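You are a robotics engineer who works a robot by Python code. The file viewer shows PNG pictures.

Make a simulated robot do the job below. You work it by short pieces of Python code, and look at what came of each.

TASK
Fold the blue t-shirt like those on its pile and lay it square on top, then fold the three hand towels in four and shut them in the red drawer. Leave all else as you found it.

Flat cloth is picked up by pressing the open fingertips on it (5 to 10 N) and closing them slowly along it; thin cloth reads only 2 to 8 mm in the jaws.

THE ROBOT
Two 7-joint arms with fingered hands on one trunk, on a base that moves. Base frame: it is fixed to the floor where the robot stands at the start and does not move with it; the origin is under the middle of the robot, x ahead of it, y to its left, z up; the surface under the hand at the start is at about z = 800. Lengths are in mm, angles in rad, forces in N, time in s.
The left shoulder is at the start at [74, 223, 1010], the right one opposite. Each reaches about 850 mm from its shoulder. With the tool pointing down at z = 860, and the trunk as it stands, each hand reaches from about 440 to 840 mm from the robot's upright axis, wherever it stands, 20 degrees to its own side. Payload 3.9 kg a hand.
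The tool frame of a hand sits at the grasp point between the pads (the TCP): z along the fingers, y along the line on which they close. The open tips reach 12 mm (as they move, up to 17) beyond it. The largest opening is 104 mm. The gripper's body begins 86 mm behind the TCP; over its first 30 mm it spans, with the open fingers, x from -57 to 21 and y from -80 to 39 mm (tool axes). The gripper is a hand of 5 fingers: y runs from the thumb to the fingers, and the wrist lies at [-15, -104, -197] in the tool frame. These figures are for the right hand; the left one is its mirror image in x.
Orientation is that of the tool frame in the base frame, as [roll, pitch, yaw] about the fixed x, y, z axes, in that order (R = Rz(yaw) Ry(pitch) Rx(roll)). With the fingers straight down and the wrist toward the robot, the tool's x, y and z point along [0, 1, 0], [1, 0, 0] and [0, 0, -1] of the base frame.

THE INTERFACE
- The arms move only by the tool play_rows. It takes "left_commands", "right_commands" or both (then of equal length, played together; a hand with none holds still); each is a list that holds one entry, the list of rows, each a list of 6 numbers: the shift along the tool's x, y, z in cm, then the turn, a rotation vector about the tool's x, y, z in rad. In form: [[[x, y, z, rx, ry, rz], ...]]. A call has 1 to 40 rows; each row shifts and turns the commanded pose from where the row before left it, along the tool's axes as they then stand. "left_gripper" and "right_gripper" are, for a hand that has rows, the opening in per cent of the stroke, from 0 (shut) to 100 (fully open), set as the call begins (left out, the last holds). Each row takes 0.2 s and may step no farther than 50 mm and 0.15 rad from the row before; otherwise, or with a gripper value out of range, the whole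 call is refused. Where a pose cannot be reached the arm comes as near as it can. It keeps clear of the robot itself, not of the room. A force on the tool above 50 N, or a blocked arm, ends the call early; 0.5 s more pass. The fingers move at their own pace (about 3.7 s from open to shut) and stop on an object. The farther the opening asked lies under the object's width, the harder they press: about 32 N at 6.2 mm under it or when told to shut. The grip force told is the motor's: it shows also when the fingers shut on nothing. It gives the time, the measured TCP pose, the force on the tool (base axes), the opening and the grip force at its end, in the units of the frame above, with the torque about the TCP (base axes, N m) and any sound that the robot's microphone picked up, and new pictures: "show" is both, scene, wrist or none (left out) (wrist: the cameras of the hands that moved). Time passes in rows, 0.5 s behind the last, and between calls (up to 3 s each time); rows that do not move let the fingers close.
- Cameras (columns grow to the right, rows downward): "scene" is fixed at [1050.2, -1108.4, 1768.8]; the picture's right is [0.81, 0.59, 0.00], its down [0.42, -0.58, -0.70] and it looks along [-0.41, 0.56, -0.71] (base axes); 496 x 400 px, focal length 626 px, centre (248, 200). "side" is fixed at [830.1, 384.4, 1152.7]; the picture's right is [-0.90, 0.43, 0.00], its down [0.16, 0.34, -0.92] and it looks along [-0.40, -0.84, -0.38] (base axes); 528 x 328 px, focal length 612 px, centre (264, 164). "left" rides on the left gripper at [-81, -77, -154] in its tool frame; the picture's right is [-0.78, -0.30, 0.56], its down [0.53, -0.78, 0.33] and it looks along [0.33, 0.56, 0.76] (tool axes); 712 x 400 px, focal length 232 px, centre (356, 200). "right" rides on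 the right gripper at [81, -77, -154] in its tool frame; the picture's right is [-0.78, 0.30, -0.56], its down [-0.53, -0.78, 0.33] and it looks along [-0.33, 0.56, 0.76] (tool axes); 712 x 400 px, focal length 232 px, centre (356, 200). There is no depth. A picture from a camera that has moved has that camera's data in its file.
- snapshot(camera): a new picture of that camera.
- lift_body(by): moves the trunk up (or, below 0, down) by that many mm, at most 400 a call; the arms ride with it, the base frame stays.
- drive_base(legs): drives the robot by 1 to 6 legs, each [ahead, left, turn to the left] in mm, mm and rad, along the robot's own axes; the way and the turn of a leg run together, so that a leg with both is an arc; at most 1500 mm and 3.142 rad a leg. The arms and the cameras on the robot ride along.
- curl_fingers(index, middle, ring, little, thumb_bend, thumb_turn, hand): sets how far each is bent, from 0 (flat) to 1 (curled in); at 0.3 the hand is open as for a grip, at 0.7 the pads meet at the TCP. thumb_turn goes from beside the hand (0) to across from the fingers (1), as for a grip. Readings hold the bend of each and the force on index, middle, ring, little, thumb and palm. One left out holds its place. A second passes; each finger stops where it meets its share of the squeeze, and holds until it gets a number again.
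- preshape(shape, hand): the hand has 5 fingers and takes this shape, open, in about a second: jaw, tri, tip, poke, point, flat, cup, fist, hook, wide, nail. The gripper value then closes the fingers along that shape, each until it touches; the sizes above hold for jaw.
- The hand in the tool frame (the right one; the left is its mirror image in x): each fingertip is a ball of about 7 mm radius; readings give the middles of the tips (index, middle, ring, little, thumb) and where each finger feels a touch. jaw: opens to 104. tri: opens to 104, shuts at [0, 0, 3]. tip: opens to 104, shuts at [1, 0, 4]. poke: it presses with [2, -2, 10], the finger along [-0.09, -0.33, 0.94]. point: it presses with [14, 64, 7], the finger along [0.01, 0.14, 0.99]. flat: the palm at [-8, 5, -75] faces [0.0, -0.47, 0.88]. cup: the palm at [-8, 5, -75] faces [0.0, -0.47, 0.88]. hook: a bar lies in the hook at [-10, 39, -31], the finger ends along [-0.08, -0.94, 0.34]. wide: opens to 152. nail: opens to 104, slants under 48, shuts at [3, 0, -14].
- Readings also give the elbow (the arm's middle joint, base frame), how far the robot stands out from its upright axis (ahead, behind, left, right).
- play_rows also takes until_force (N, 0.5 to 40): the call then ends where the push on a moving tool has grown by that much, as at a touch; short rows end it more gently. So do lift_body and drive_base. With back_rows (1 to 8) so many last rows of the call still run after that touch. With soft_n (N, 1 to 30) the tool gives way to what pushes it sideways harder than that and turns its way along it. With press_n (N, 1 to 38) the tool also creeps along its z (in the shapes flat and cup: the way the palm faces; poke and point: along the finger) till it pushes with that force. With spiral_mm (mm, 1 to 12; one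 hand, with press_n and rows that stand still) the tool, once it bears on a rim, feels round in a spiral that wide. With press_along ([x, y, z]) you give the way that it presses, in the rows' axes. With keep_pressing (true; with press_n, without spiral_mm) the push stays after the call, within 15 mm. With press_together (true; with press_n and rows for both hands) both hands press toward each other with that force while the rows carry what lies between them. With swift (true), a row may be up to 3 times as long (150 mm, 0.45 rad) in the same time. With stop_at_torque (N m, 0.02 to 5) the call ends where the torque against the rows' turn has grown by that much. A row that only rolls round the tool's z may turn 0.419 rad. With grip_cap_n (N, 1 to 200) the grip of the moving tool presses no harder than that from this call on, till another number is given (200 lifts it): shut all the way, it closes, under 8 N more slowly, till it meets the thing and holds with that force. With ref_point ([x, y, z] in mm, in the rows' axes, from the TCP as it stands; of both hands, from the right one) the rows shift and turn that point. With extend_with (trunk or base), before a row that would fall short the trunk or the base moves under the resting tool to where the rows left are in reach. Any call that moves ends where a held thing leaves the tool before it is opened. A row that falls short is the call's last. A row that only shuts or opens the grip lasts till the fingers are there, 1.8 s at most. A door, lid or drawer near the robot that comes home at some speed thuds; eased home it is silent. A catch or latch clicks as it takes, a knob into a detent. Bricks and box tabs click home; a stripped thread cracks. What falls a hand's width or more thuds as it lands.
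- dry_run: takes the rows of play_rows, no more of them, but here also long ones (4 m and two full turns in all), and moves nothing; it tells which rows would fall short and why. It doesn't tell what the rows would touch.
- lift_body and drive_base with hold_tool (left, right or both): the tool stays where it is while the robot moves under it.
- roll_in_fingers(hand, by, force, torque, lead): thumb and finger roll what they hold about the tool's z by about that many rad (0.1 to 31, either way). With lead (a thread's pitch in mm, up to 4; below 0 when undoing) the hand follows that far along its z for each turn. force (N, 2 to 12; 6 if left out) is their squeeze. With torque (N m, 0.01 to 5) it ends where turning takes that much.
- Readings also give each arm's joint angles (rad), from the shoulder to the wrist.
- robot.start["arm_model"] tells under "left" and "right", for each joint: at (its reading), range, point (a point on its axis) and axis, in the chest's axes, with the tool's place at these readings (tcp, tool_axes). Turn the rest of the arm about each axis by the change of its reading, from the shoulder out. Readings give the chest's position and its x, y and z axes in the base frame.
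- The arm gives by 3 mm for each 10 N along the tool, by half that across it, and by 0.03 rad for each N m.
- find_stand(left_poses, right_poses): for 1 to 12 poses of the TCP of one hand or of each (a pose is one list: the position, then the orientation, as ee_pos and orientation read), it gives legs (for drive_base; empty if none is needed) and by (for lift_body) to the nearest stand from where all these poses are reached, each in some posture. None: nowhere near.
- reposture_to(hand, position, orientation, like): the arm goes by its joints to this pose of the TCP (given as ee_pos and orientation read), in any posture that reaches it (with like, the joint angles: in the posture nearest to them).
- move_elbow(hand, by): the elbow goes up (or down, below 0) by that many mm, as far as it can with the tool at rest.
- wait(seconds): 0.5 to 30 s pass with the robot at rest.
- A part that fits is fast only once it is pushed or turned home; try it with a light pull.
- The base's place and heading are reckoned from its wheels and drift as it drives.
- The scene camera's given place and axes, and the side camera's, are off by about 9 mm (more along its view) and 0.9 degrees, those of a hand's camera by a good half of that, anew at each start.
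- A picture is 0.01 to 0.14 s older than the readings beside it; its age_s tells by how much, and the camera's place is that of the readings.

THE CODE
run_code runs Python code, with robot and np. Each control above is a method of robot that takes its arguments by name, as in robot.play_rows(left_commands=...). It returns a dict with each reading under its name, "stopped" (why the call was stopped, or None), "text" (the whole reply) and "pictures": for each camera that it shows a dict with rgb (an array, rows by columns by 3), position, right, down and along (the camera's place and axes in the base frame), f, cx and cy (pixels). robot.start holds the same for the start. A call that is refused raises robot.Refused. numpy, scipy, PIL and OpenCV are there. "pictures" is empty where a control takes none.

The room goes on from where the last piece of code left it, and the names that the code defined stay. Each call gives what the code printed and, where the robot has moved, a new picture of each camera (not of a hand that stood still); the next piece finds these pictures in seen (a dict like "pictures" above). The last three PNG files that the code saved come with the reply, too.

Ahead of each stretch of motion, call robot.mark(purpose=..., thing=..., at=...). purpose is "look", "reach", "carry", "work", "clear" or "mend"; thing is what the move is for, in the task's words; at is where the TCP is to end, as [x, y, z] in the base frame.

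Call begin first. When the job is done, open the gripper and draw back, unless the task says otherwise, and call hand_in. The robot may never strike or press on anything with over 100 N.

Request:
begin()

```text
The code runs in /workdir/runs/start0.
time_s: 0.0
left_ee_pos: [504.1, -0.8, 1013.0]
left_orientation: [-3.142, 0.0, 1.569]
left_force: [0.0, 0.0, 0.0]
left_moment: [0.0, 0.0, 0.0]
left_gripper_width: 103.7
left_finger_force: 0.1
left_shape: jaw
left_bend: [0.3, 0.3, 0.3, 0.3, 0.3, 0.97]
left_finger forces: [0.0, 0.0, 0.0, 0.0, 0.0, 0.0]
left_fingertips: [[-5.5, 58.1, 2.9], [10.6, 58.6, 3.5], [28.0, 60.8, -0.2], [43.3, 56.5, -18.6], [0.4, -59.1, 2.4]]
left_joint angles: [2.21, 0.323, -1.401, 1.751, 1.368, -1.698, 1.396]
left_elbow: [363.0, 308.0, 1140.0]
right_ee_pos: [315.7, -372.7, 970.7]
right_orientation: [-3.138, 0.0, 1.571]
right_force: [0.0, 0.0, 0.0]
right_moment: [0.0, 0.0, 0.0]
right_gripper_width: 103.7
right_finger_force: 0.0
right_shape: jaw
right_bend: [0.3, 0.3, 0.3, 0.3, 0.3, 0.97]
right_finger forces: [0.0, 0.1, 0.1, 0.0, 0.1, 0.0]
right_fingertips: [[6.2, 58.1, 3.2], [-11.2, 58.9, 4.1], [-27.8, 58.9, -0.2], [-42.9, 57.4, -19.1], [0.2, -59.2, 2.4]]
right_joint angles: [1.038, 2.398, -0.494, 2.402, 2.072, -0.864, 0.356]
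right_elbow: [-85.0, -452.0, 1184.0]
trunk travel left (down, up): [-140.0, 252.0]
robot x, y, heading: [-0.9, -0.2, -0.002]
stands out: [580.0, 440.0, 370.0, 530.0]
chest position: [35.5, -1.4, 1018.1]
chest axes: [[0.9746, 0.0003, -0.2239], [0.0, 1.0, 0.0014], [0.2239, -0.0014, 0.9746]]
at 0 s; pictures: scene, right, left, side
```

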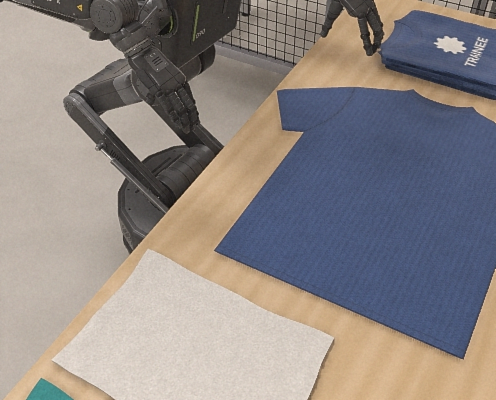

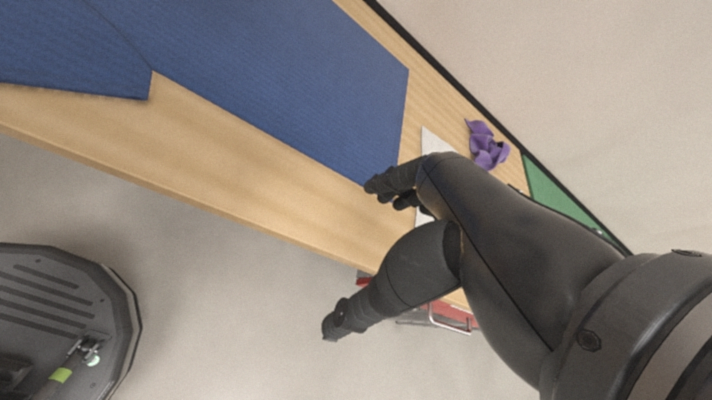

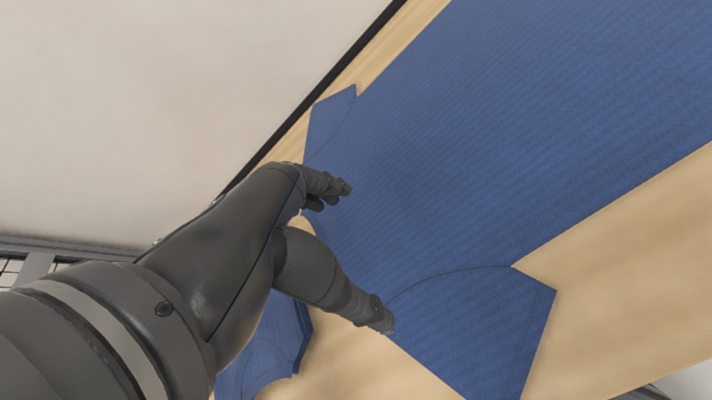

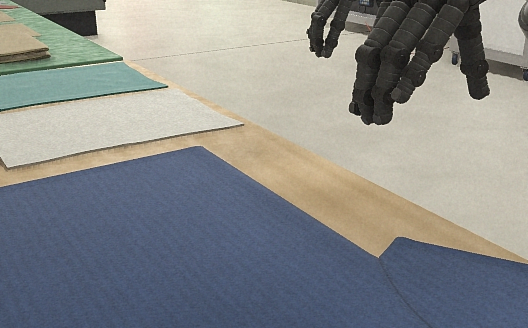

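```python
import numpy as np, cv2, json
from PIL import Image
print(robot.start.keys())
for k,v in robot.start.items():
    if k not in ('pictures','text'): print(k, v)
P=robot.start['pictures']
for k,p in P.items():
    print(k,{a:b for a,b in p.items() if a!='rgb'})
def up(p,s=3,box=None,name='a.png'):
    im=p['rgb']
    if box: im=im[box[1]:box[3],box[0]:box[2]]
    Image.fromarray(im).resize((int(im.shape[1]*s),int(im.shape[0]*s)),Image.LANCZOS).save(name)
up(P['scene'],3,name='scene.png');up(P['side'],3,name='side.png');up(P['right'],2,name='right.png')
```

```text
dict_keys(['stopped', 'text', 'time_s', 'left_ee_pos', 'left_orientation', 'left_force', 'left_moment', 'left_gripper_width', 'left_finger_force', 'left_shape', 'left_bend', 'left_finger forces', 'left_fingertips', 'left_joint angles', 'left_elbow', 'right_ee_pos', 'right_orientation', 'right_force', 'right_moment', 'right_gripper_width', 'right_finger_force', 'right_shape', 'right_bend', 'right_finger forces', 'right_fingertips', 'right_joint angles', 'right_elbow', 'trunk travel left (down, up)', 'robot x, y, heading', 'stands out', 'chest position', 'chest axes', 'pictures', 'arm_model'])
stopped None
time_s 0.0
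left_ee_pos [504.1, -0.8, 1013.0]
left_orientation [-3.142, 0.0, 1.569]
left_force [0.0, 0.0, 0.0]
left_moment [0.0, 0.0, 0.0]
left_gripper_width 103.7
left_finger_force 0.1
left_shape jaw
left_bend [0.3, 0.3, 0.3, 0.3, 0.3, 0.97]
left_finger forces [0.0, 0.0, 0.0, 0.0, 0.0, 0.0]
left_fingertips [[-5.5, 58.1, 2.9], [10.6, 58.6, 3.5], [28.0, 60.8, -0.2], [43.3, 56.5, -18.6], [0.4, -59.1, 2.4]]
left_joint angles [2.21, 0.323, -1.401, 1.751, 1.368, -1.698, 1.396]
left_elbow [363.0, 308.0, 1140.0]
right_ee_pos [315.7, -372.7, 970.7]
right_orientation [-3.138, 0.0, 1.571]
right_force [0.0, 0.0, 0.0]
right_moment [0.0, 0.0, 0.0]
right_gripper_width 103.7
right_finger_force 0.0
right_shape jaw
right_bend [0.3, 0.3, 0.3, 0.3, 0.3, 0.97]
right_finger forces [0.0, 0.1, 0.1, 0.0, 0.1, 0.0]
right_fingertips [[6.2, 58.1, 3.2], [-11.2, 58.9, 4.1], [-27.8, 58.9, -0.2], [-42.9, 57.4, -19.1], [0.2, -59.2, 2.4]]
right_joint angles [1.038, 2.398, -0.494, 2.402, 2.072, -0.864, 0.356]
right_elbow [-85.0, -452.0, 1184.0]
trunk travel left (down, up) [-140.0, 252.0]
robot x, y, heading [-0.9, -0.2, -0.002]
stands out [580.0, 440.0, 370.0, 530.0]
chest position [35.5, -1.4, 1018.1]
chest axes [[0.9746, 0.0003, -0.2239], [0.0, 1.0, 0.0014], [0.2239, -0.0014, 0.9746]]
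arm_model {'left': {'at': [2.20889, 0.32323, -1.40202, 1.75091, 1.36869, -1.69855, 1.39557], 'range': [[-1.15192, 2.96706], [-0.40143, 2.56563], [-2.56563, 2.56563], [0.03491, 2.51327], [-2.86234, 2.86234], [-2.00713, 2.00713], [-3.00197, 3.00197]], 'point': [[39.1, 155.0, 0.3], [39.1, 224.5, 0.2], [114.0, 255.8, 55.7], [291.6, 310.0, 191.7], [308.3, 218.5, 224.9], [310.7, 17.7, 269.5], [352.9, 17.6, 234.1]], 'axis': [[-0.0003, -1.0, 0.0014], [-0.5963, 0.0013, 0.8028], [-0.7613, -0.3182, -0.565], [0.6306, -0.1606, -0.7593], [-0.0121, 0.9762, -0.2165], [-0.6336, -0.175, -0.7536], [-0.7657, 0.0027, 0.6431]], 'slides': [False, False, False, False, False, False, False], 'tcp': [456.8, 2.1, 100.7], 'tool_axes': [[0.0017, 1.0, -0.0023], [0.9745, -0.0011, 0.2245], [0.2245, -0.0026, -0.9745]]}, 'right': {'at': [1.03795, 2.39843, -0.49393, 2.40105, 2.07118, -0.86481, 0.35517], 'range': [[-1.15192, 2.96706], [-0.40143, 2.56563], [-2.56563, 2.56563], [0.03491, 2.51327], [-2.86234, 2.86234], [-2.00713, 2.00713], [-3.00197, 3.00197]], 'point': [[39.0, -152.1, 0.7], [39.0, -221.6, 0.8], [-23.4, -288.1, 37.6], [-154.5, -450.0, 135.4], [-59.8, -438.8, 161.4], [136.8, -384.5, 187.4], [178.8, -384.6, 151.9]], 'axis': [[-0.0003, -1.0, 0.0014], [-0.5073, -0.001, -0.8618], [-0.6347, -0.6759, 0.3745], [-0.2727, 0.6494, 0.7099], [0.9563, 0.2638, 0.1261], [0.2233, -0.9373, 0.2675], [0.7641, -0.002, -0.6451]], 'slides': [False, False, False, False, False, False, False], 'tcp': [282.5, -370.0, 18.2], 'tool_axes': [[0.0011, 1.0, -0.0018], [0.975, -0.0007, 0.222], [0.222, -0.002, -0.975]]}}
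scene {'position': array([ 1050.2, -1108.4,  1768.8]), 'right': array([0.8064, 0.5914, 0.    ]), 'down': array([ 0.4228, -0.5766, -0.6991]), 'along': array([-0.4134,  0.5638, -0.715 ]), 'f': 626.2, 'cx': 248.0, 'cy': 200.0, 'age_s': 0.052}
right {'position': array([ 239. , -292.1, 1125. ]), 'right': array([ 0.2968, -0.7772,  0.5549]), 'down': array([-0.7783, -0.5335, -0.3309]), 'along': array([ 0.5532, -0.3338, -0.7632]), 'f': 232.2, 'cx': 356.0, 'cy': 200.0, 'age_s': 0.047}
left {'position': array([ 426.3,  -81.7, 1167.4]), 'right': array([-0.2973, -0.7751, -0.5574]), 'down': array([-0.7761,  0.5363, -0.3319]), 'along': array([ 0.5562,  0.334 , -0.7611]), 'f': 232.2, 'cx': 356.0, 'cy': 200.0, 'age_s': 0.05}
side {'position': array([ 830.1,  384.4, 1152.7]), 'right': array([-0.9032,  0.4291,  0.    ]), 'down': array([ 0.1633,  0.3437, -0.9248]), 'along': array([-0.3968, -0.8353, -0.3806]), 'f': 612.1, 'cx': 264.0, 'cy': 164.0, 'age_s': 0.037}
at 0 s; pictures: scene.png, side.png, right.png
```

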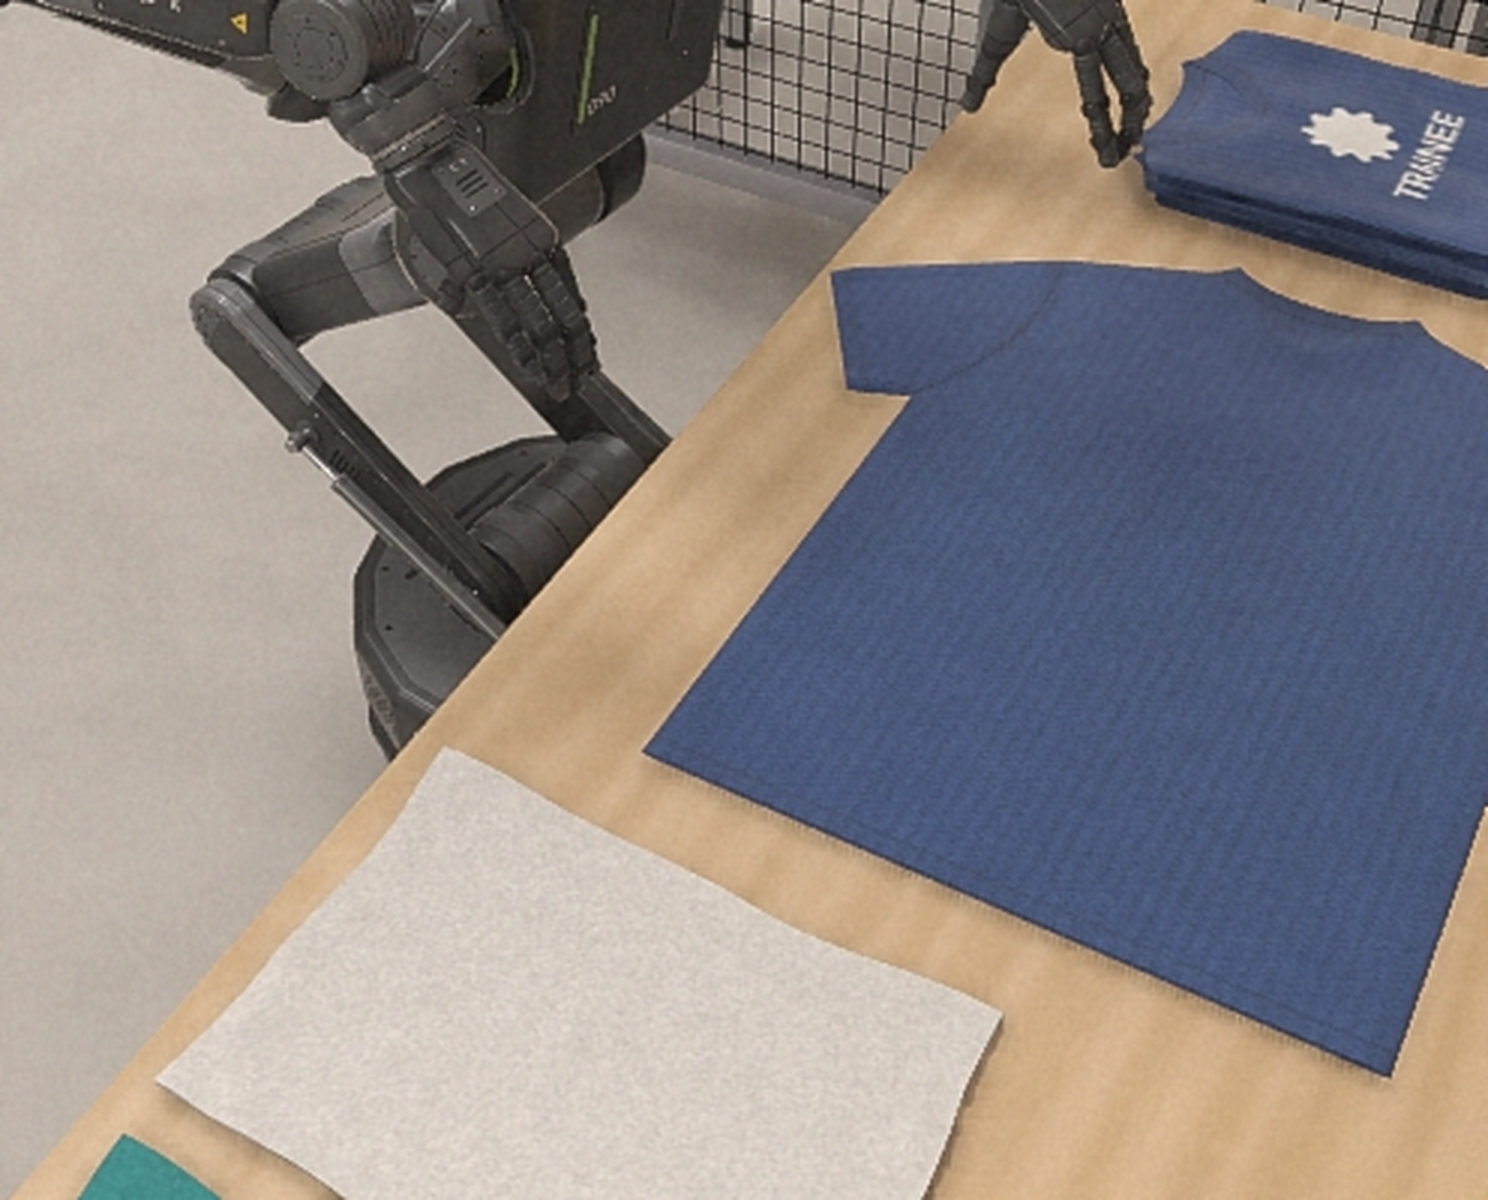

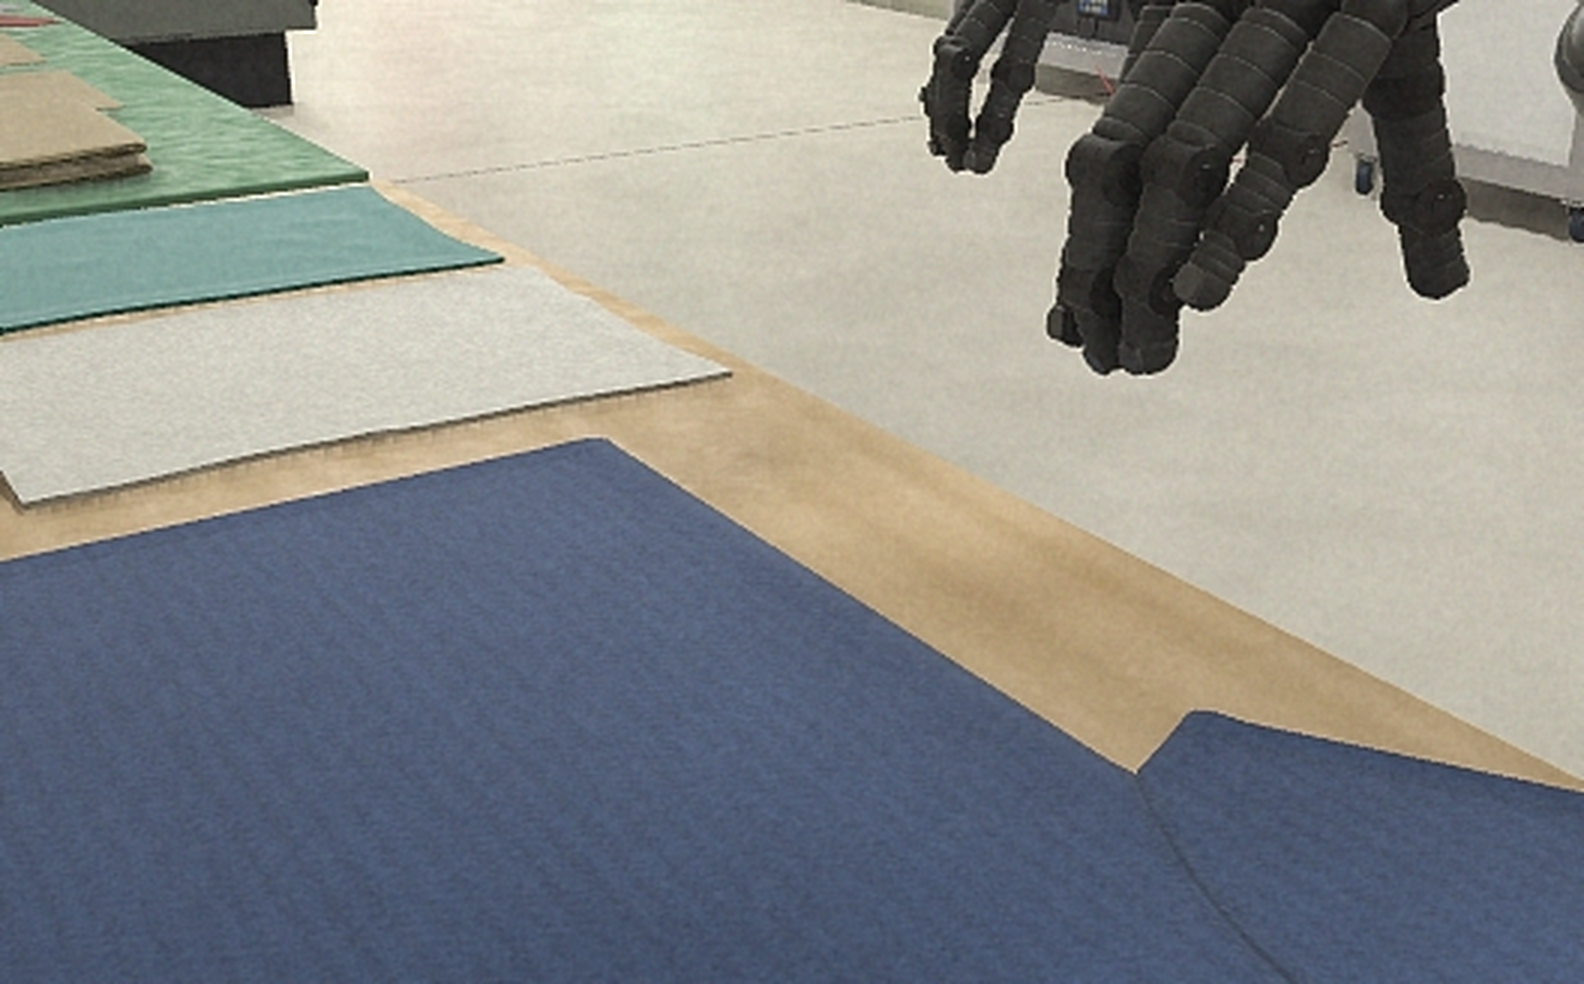

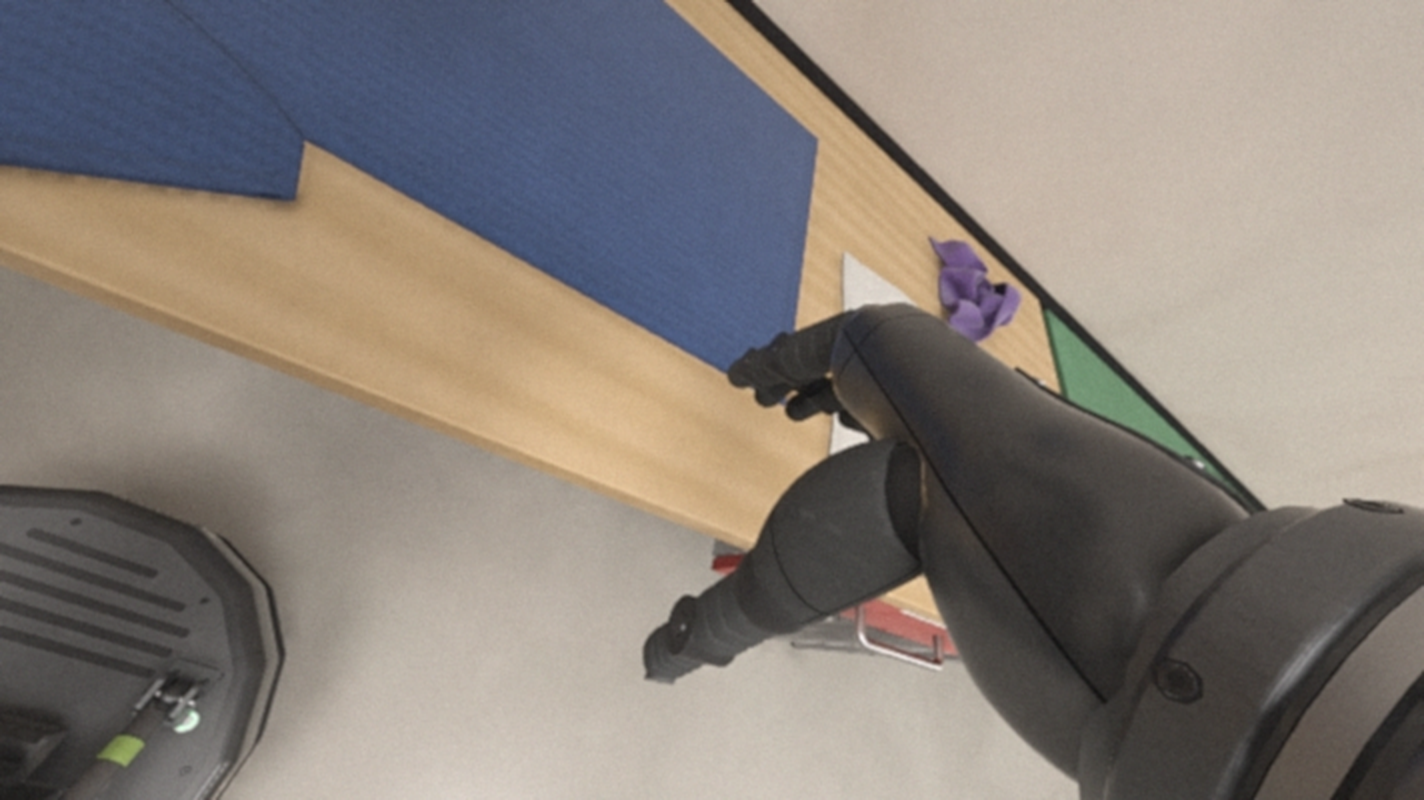

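```python
def ray(p,u,v):
    d=np.array(p['along'])+np.array(p['right'])*(u-p['cx'])/p['f']+np.array(p['down'])*(v-p['cy'])/p['f']
    return d/np.linalg.norm(d)
def bp(p,u,v,z=800):
    d=ray(p,u,v);o=np.array(p['position']);return o+d*(z-o[2])/d[2]
def proj(p,X):
    X=np.asarray(X,float)-np.array(p['position'])
    a=X@np.array(p['along'])
    return np.stack([p['cx']+p['f']*(X@np.array(p['right']))/a,p['cy']+p['f']*(X@np.array(p['down']))/a],-1),a
def tri(obs):
    A=np.zeros((3,3));b=np.zeros(3)
    for p,u,v in obs:
        d=ray(p,u,v);M=np.eye(3)-np.outer(d,d);A+=M;b+=M@np.array(p['position'])
    X=np.linalg.solve(A,b)
    return X,[np.round(proj(p,X)[0]-[u,v],1) for p,u,v in obs]
def ortho(p,xr=(250,1350),yr=(-1500,700),z=803,s=0.7,grid=100,name=None,pts=None):
    # up = +x, left = +y
    W=int((yr[1]-yr[0])*s);H=int((xr[1]-xr[0])*s)
    cc,rr=np.meshgrid(np.arange(W),np.arange(H))
    X=np.stack([xr[1]-(rr+.5)/s,yr[1]-(cc+.5)/s,np.full(cc.shape,z,float)],-1)
    uv,a=proj(p,X);uv[a<=1]=-100
    im=cv2.remap(np.ascontiguousarray(p['rgb']),(uv[...,0]-.5).astype('float32'),(uv[...,1]-.5).astype('float32'),cv2.INTER_CUBIC)
    if grid:
        ov=im.copy()
        for x in range(int(np.ceil(xr[0]/grid))*grid,int(xr[1])+1,grid):
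            r=int((xr[1]-x)*s);cv2.line(ov,(0,r),(W,r),(255,255,0),1)
        for y in range(int(np.ceil(yr[0]/grid))*grid,int(yr[1])+1,grid):
            c=int((yr[1]-y)*s);cv2.line(ov,(c,0),(c,H),(255,255,0),1)
        im=cv2.addWeighted(ov,.3,im,.7,0)
        for x in range(int(np.ceil(xr[0]/grid))*grid,int(xr[1])+1,grid):
            cv2.putText(im,str(x),(2,int((xr[1]-x)*s)-2),0,.4,(255,60,60),1)
        for y in range(int(np.ceil(yr[0]/grid))*grid,int(yr[1])+1,grid):
            cv2.putText(im,str(y),(int((yr[1]-y)*s)+2,12),0,.4,(255,60,60),1)
    if pts is not None:
        for q in pts: cv2.circle(im,(int((yr[1]-q[1])*s),int((xr[1]-q[0])*s)),4,(255,0,0),1)
    if name: Image.fromarray(im).save(name)
    return im
a=ortho(P['scene'],name='o1.png');b=ortho(P['left'],name='o2.png');c=ortho(P['right'],yr=(-1900,300),name='o3.png')
```

```text
at 0 s; pictures: o1.png, o2.png, o3.png
```

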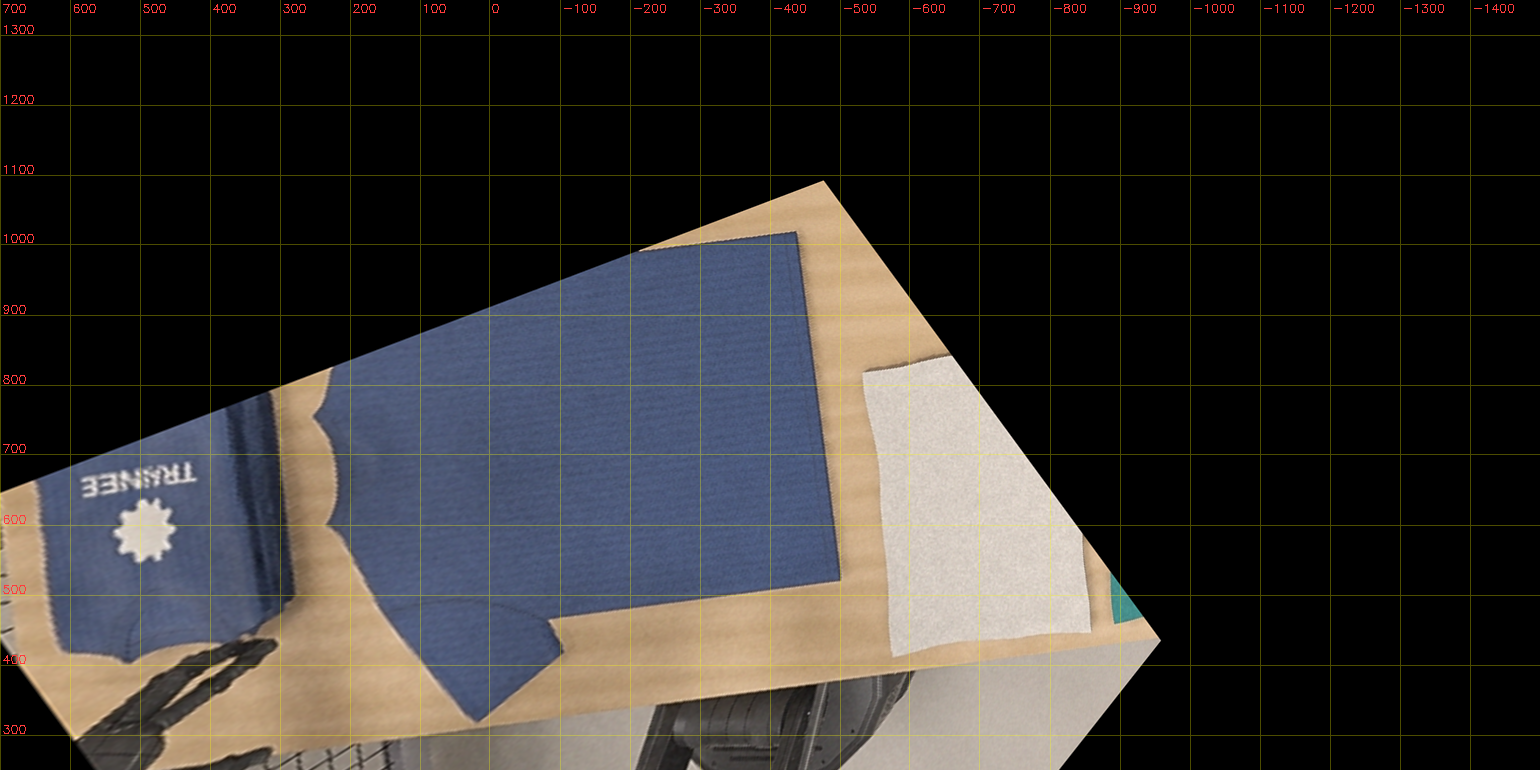

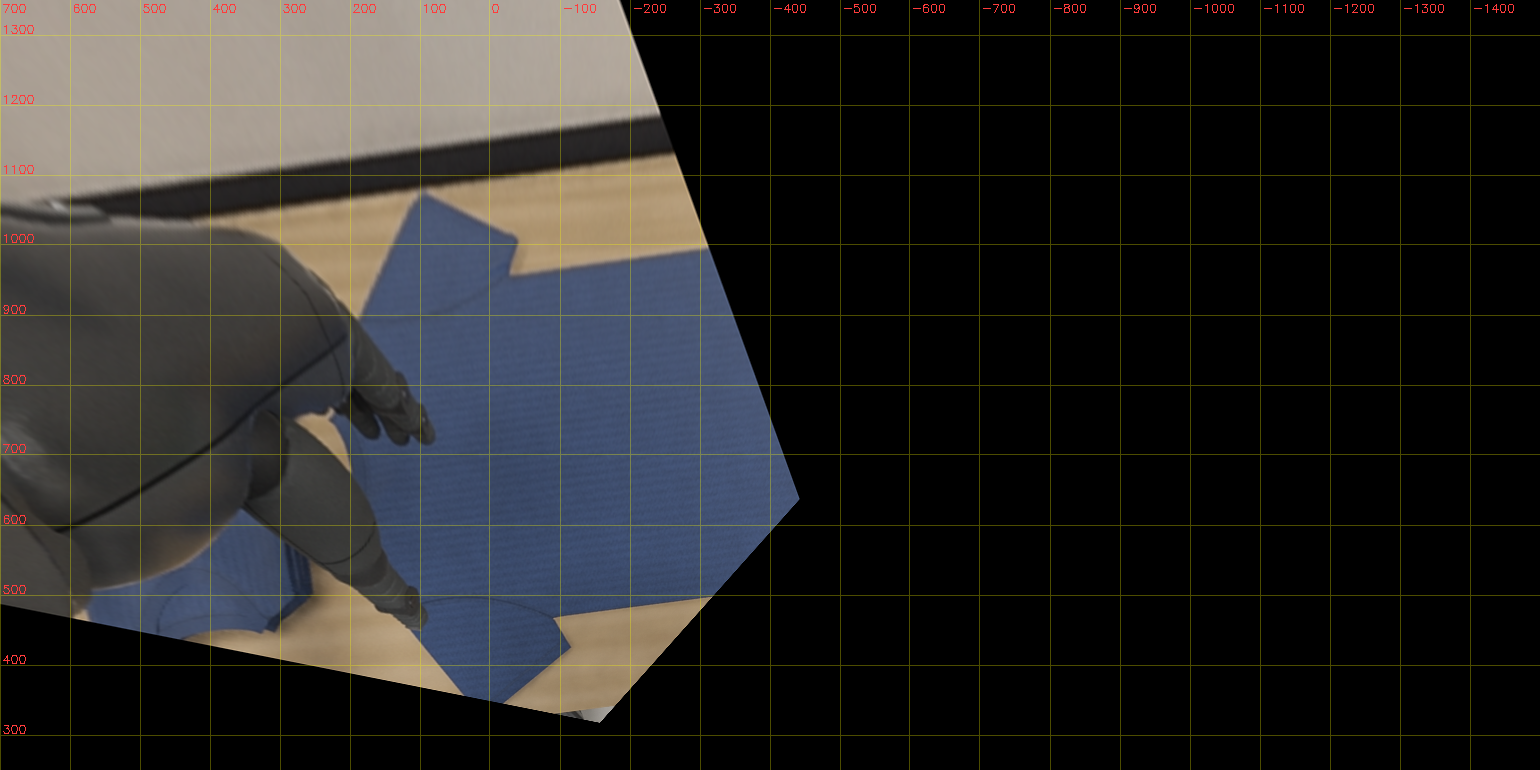

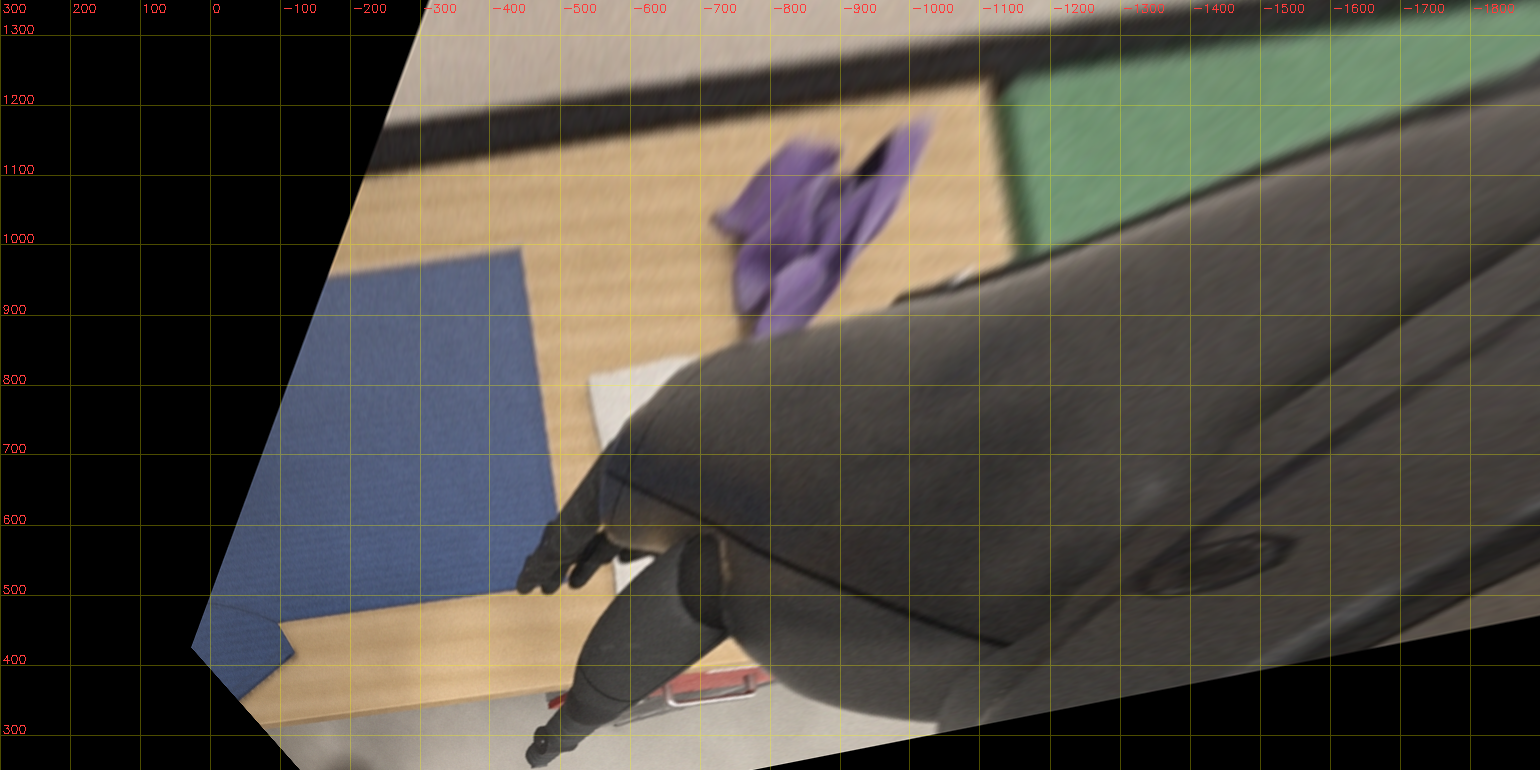

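```python
def avg(cam,n=6):
    ps=[robot.snapshot(camera=cam) for _ in range(n)]
    ps=[q['pictures'][cam] for q in ps]
    p=dict(ps[-1]);p['rgb']=np.mean([q['rgb'].astype(float) for q in ps],0).round().astype('uint8');return p
def zoom(p,box,s=6,name='z.png',step=10,gamma=1.0,pts=None):
    im=p['rgb'][box[1]:box[3],box[0]:box[2]]
    im=(255*(im/255.)**gamma).astype('uint8')
    im=np.array(Image.fromarray(im).resize((int(im.shape[1]*s),int(im.shape[0]*s)),Image.BICUBIC))
    for x in range(-(-box[0]//step)*step,box[2],step):
        c=int((x-box[0])*s);cv2.line(im,(c,0),(c,8),(255,0,0),1)
        if x%(2*step)==0: cv2.putText(im,str(x),(c+2,20),0,.4,(255,0,0),1)
    for y in range(-(-box[1]//step)*step,box[3],step):
        r=int((y-box[1])*s);cv2.line(im,(0,r),(8,r),(255,0,0),1)
        if y%(2*step)==0: cv2.putText(im,str(y),(10,r+4),0,.4,(255,0,0),1)
    if pts is not None:
        for q in pts: cv2.circle(im,(int((q[0]-box[0])*s),int((q[1]-box[1])*s)),4,(255,0,0),1)
    if name: Image.fromarray(im).save(name)
    return im
S0={c:avg(c) for c in ('scene','left','right','side')}
zoom(S0['scene'],(340,0,496,130),8,'z1.png',gamma=.7)
zoom(S0['left'],(200,270,340,400),8,'z2.png',gamma=.7)
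zoom(S0['right'],(400,100,560,220),8,'z3.png',gamma=.8)
```

```text
at 0 s; pictures: z1.png, z2.png, z3.png
```

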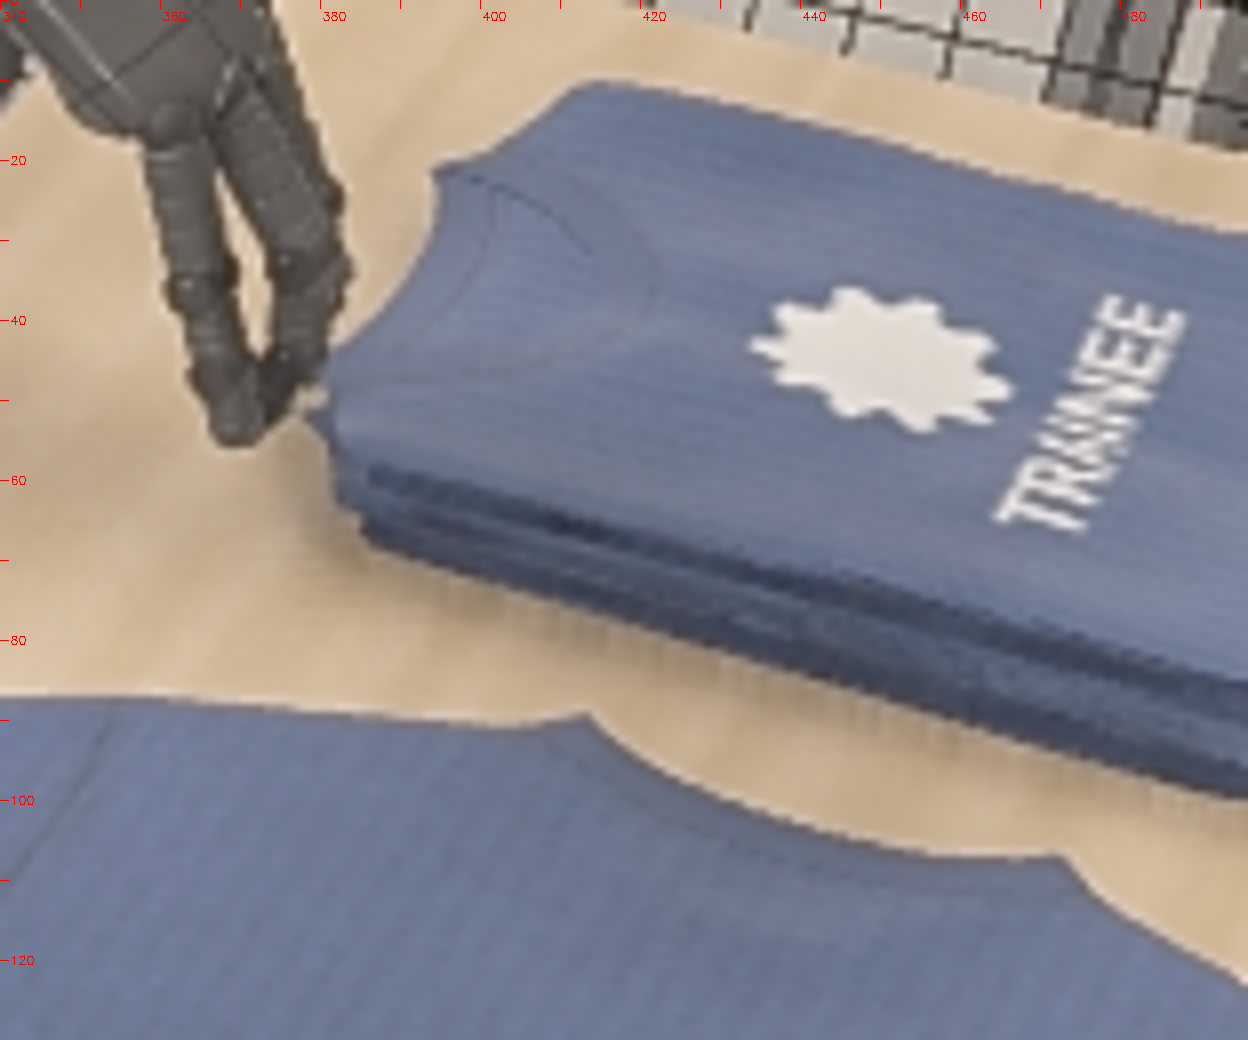

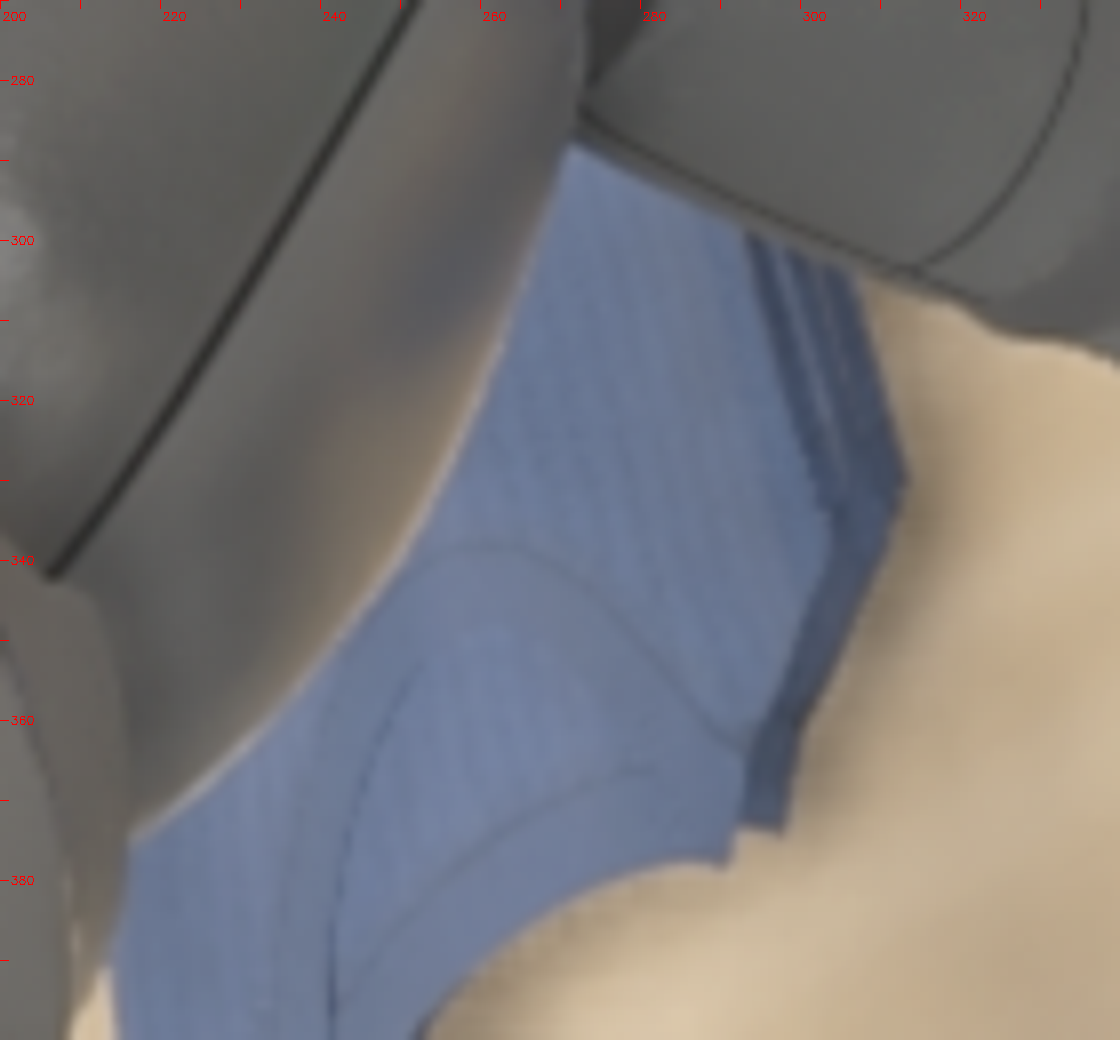

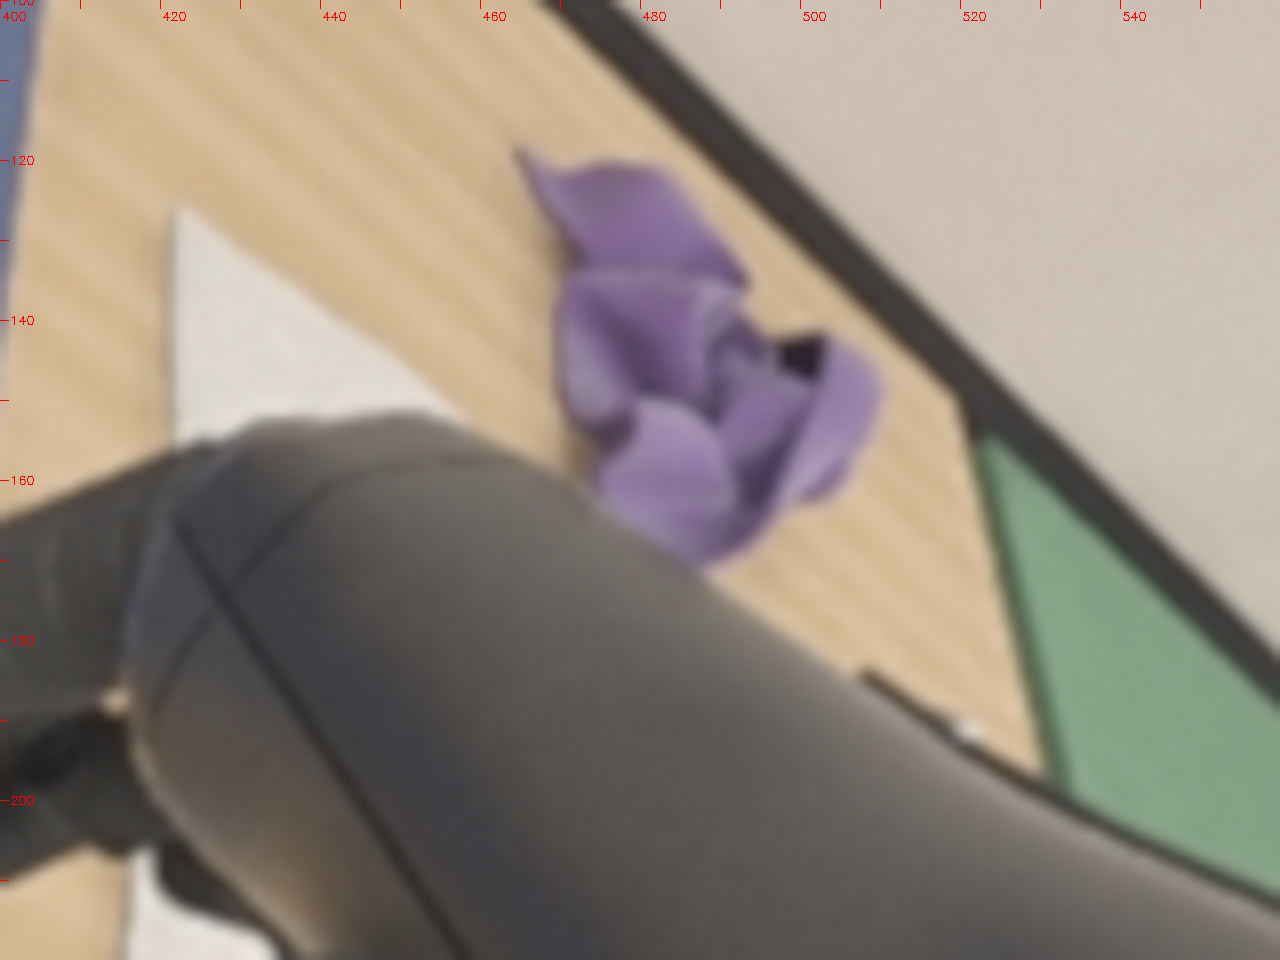

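```python
def bluemask(p):
    im=cv2.GaussianBlur(p['rgb'],(0,0),0.6).astype(float)
    return (im[...,2]-im[...,0])/(im.sum(-1)+30)
for c in S0:
    big=cv2.resize(bluemask(S0[c]),None,fx=4,fy=4,interpolation=cv2.INTER_CUBIC)
    m=(big>0.02).astype('uint8')
    cs,_=cv2.findContours(m,cv2.RETR_EXTERNAL,cv2.CHAIN_APPROX_NONE)
    for k in sorted(cs,key=cv2.contourArea,reverse=True)[:2]:
        if cv2.contourArea(k)<5000: continue
        ap=(cv2.approxPolyDP(k,6,True)[:,0]+.5)/4
        print(c,[(tuple(np.round(q,1)),tuple(np.round(bp(S0[c],*q,804)[:2]).astype(int))) for q in ap].__repr__().replace('np.float64','').replace('np.int64',''))
r=robot.start
from scipy.spatial.transform import Rotation as Rot
def tips(r,h):
    R=Rot.from_euler('xyz',r[h+'_orientation']).as_matrix()
    return np.array(r[h+'_ee_pos'])+np.array(r[h+'_fingertips'])@R.T
T=np.vstack([tips(r,'left'),tips(r,'right')])
zoom(S0['scene'],(140,0,400,150),5,'z1.png',gamma=.6,pts=proj(S0['scene'],T)[0])
zoom(S0['side'],(280,0,528,150),5,'z2.png',gamma=.6,pts=proj(S0['side'],T)[0])
zoom(S0['scene'],(0,0,260,260),5,'z3.png',gamma=.6)
```

```text
scene [(((278.6), (91.4)), ((323), (17))), (((282.9), (128.1)), ((416), (-101))), (((301.9), (131.1)), ((460), (-83))), (((303.6), (133.6)), ((468), (-89))), (((215.9), (250.4)), ((524), (-499))), (((462.9), (357.4)), ((1017), (-435))), (((495.9), (268.1)), ((991), (-212))), (((495.9), (123.6)), ((827), (222))), (((480.6), (115.6)), ((785), (230))), (((471.9), (108.1)), ((755), (246))), (((455.6), (107.9)), ((722), (223))), (((437.9), (103.6)), ((679), (213))), (((421.9), (97.1)), ((634), (214))), (((412.9), (90.6)), ((603), (226))), (((403.4), (91.9)), ((585), (207))), (((338.1), (87.9)), ((440), (122)))]
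scene [(((380.4), (45.1)), ((432), (371))), (((381.6), (50.1)), ((447), (350))), (((379.9), (53.1)), ((450), (334))), (((382.6), (62.1)), ((477), (298))), (((388.9), (68.1)), ((505), (282))), (((495.9), (98.9)), ((790), (319))), (((495.9), (29.9)), ((666), (646))), (((413.9), (11.1)), ((424), (603))), (((395.6), (21.6)), ((407), (514))), (((391.4), (35.4)), ((433), (437)))]
left [(((711.9), (0.1)), ((636), (-441))), (((451.6), (0.1)), ((994), (-312))), (((360.1), (95.6)), ((952), (-35))), (((356.4), (95.6)), ((963), (-27))), (((355.1), (85.6)), ((1000), (-37))), (((352.9), (84.9)), ((1009), (-33))), (((313.9), (105.1)), ((1069), (95))), (((303.4), (165.9)), ((884), (185))), (((321.1), (173.1)), ((819), (139))), (((326.4), (172.9)), ((808), (125))), (((331.1), (178.6)), ((784), (117))), (((340.9), (179.6)), ((763), (95))), (((350.1), (189.4)), ((724), (82))), (((347.1), (194.1)), ((718), (92))), (((338.1), (194.9)), ((731), (113))), (((336.1), (202.1)), ((718), (124))), (((332.9), (204.1)), ((718), (133))), (((318.6), (197.1)), ((761), (165))), (((321.6), (208.1)), ((728), (164))), (((318.6), (210.4)), ((728), (174))), (((303.6), (208.1)), ((761), (215))), (((301.9), (214.4)), ((748), (224))), (((310.1), (221.9)), ((715), (205))), (((316.9), (238.1)), ((667), (197))), (((333.6), (255.1)), ((611), (166))), (((342.6), (273.4)), ((569), (157))), (((349.9), (281.9)), ((549), (147))), (((367.9), (295.4)), ((514), (120))), (((375.6), (295.9)), ((507), (107))), (((381.6), (305.4)), ((490), (102))), (((390.6), (312.9)), ((475), (91))), (((393.4), (318.6)), ((466), (90))), (((392.9), (331.1)), ((451), (98))), (((386.9), (334.1)), ((450), (110))), (((387.6), (336.9)), ((447), (110))), (((465.9), (399.9)), ((356), (37))), (((519.6), (399.9)), ((345), (-19))), (((555.1), (296.1)), ((421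), (-110))), (((555.1), (290.1)), ((426), (-114))), (((511.9), (267.9)), ((465), (-90))), (((511.1), (264.9)), ((468), (-92))), (((711.9), (140.4)), ((498), (-317)))]
left [(((305.9), (303.6)), ((553), (259))), (((273.1), (286.6)), ((624), (348))), (((269.6), (287.6)), ((626), (360))), (((260.4), (320.4)), ((569), (399))), (((250.6), (340.1)), ((541), (436))), (((231.6), (362.6)), ((516), (506))), (((215.6), (376.4)), ((505), (569))), (((213.6), (388.9)), ((483), (575))), (((215.1), (399.9)), ((461), (567))), (((252.6), (399.9)), ((436), (437))), (((259.9), (390.4)), ((446), (414))), (((270.6), (382.4)), ((451), (381))), (((282.9), (377.6)), ((451), (346))), (((289.9), (377.4)), ((447), (328))), (((292.9), (373.1)), ((451), (319))), (((297.6), (372.1)), ((450), (307))), (((299.6), (360.6)), ((465), (298))), (((312.6), (330.4)), ((502), (254)))]
right [(((0.1), (0.1)), ((425), (26))), (((0.1), (81.9)), ((349), (-41))), (((143.9), (99.9)), ((415), (-119))), (((147.1), (98.1)), ((419), (-120))), (((151.4), (71.9)), ((455), (-98))), (((153.6), (70.1)), ((460), (-98))), (((360.9), (185.1)), ((507), (-431))), (((365.1), (185.4)), ((512), (-439))), (((375.9), (175.9)), ((550), (-455))), (((386.1), (174.1)), ((572), (-476))), (((390.6), (168.4)), ((594), (-483))), (((396.9), (167.4)), ((610), (-497))), (((407.6), (70.1)), ((983), (-439))), (((331.4), (0.1)), ((951), (-168)))]
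right [(((469.6), (123.4)), ((1041), (-744))), (((473.6), (131.9)), ((1016), (-768))), (((471.1), (140.1)), ((957), (-756))), (((471.9), (147.1)), ((925), (-761))), (((478.1), (153.9)), ((923), (-796))), (((476.4), (162.6)), ((872), (-787))), (((488.1), (169.4)), ((895), (-853))), (((497.9), (161.4)), ((990), (-918))), (((503.4), (160.1)), ((1032), (-959))), (((508.1), (151.6)), ((1122), (-1002))), (((507.1), (146.1)), ((1154), (-999))), (((496.6), (144.6)), ((1086), (-916))), (((492.6), (141.6)), ((1078), (-889))), (((491.1), (133.4)), ((1121), (-880))), (((483.1), (123.9)), ((1127), (-827)))]
side [(((0.1), (187.6)), ((829), (-459))), (((0.1), (327.9)), ((850), (-131))), (((527.9), (327.9)), ((418), (74))), (((527.9), (264.6)), ((333), (-4))), (((402.4), (237.6)), ((418), (-110))), (((396.6), (238.6)), ((425), (-111))), (((377.1), (258.4)), ((471), (-84))), (((201.4), (147.1)), ((527), (-488))), (((190.9), (147.6)), ((543), (-493)))]
side [(((165.6), (85.9)), ((468), (-875))), (((146.6), (78.4)), ((488), (-956))), (((120.4), (62.9)), ((506), (-1135))), (((61.1), (69.9)), ((651), (-1123))), (((42.6), (69.1)), ((690), (-1150))), (((16.4), (71.9)), ((749), (-1148))), (((0.1), (76.1)), ((787), (-1121))), (((0.1), (110.6)), ((805), (-837)))]
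at 0 s; pictures: z1.png, z2.png, z3.png
```

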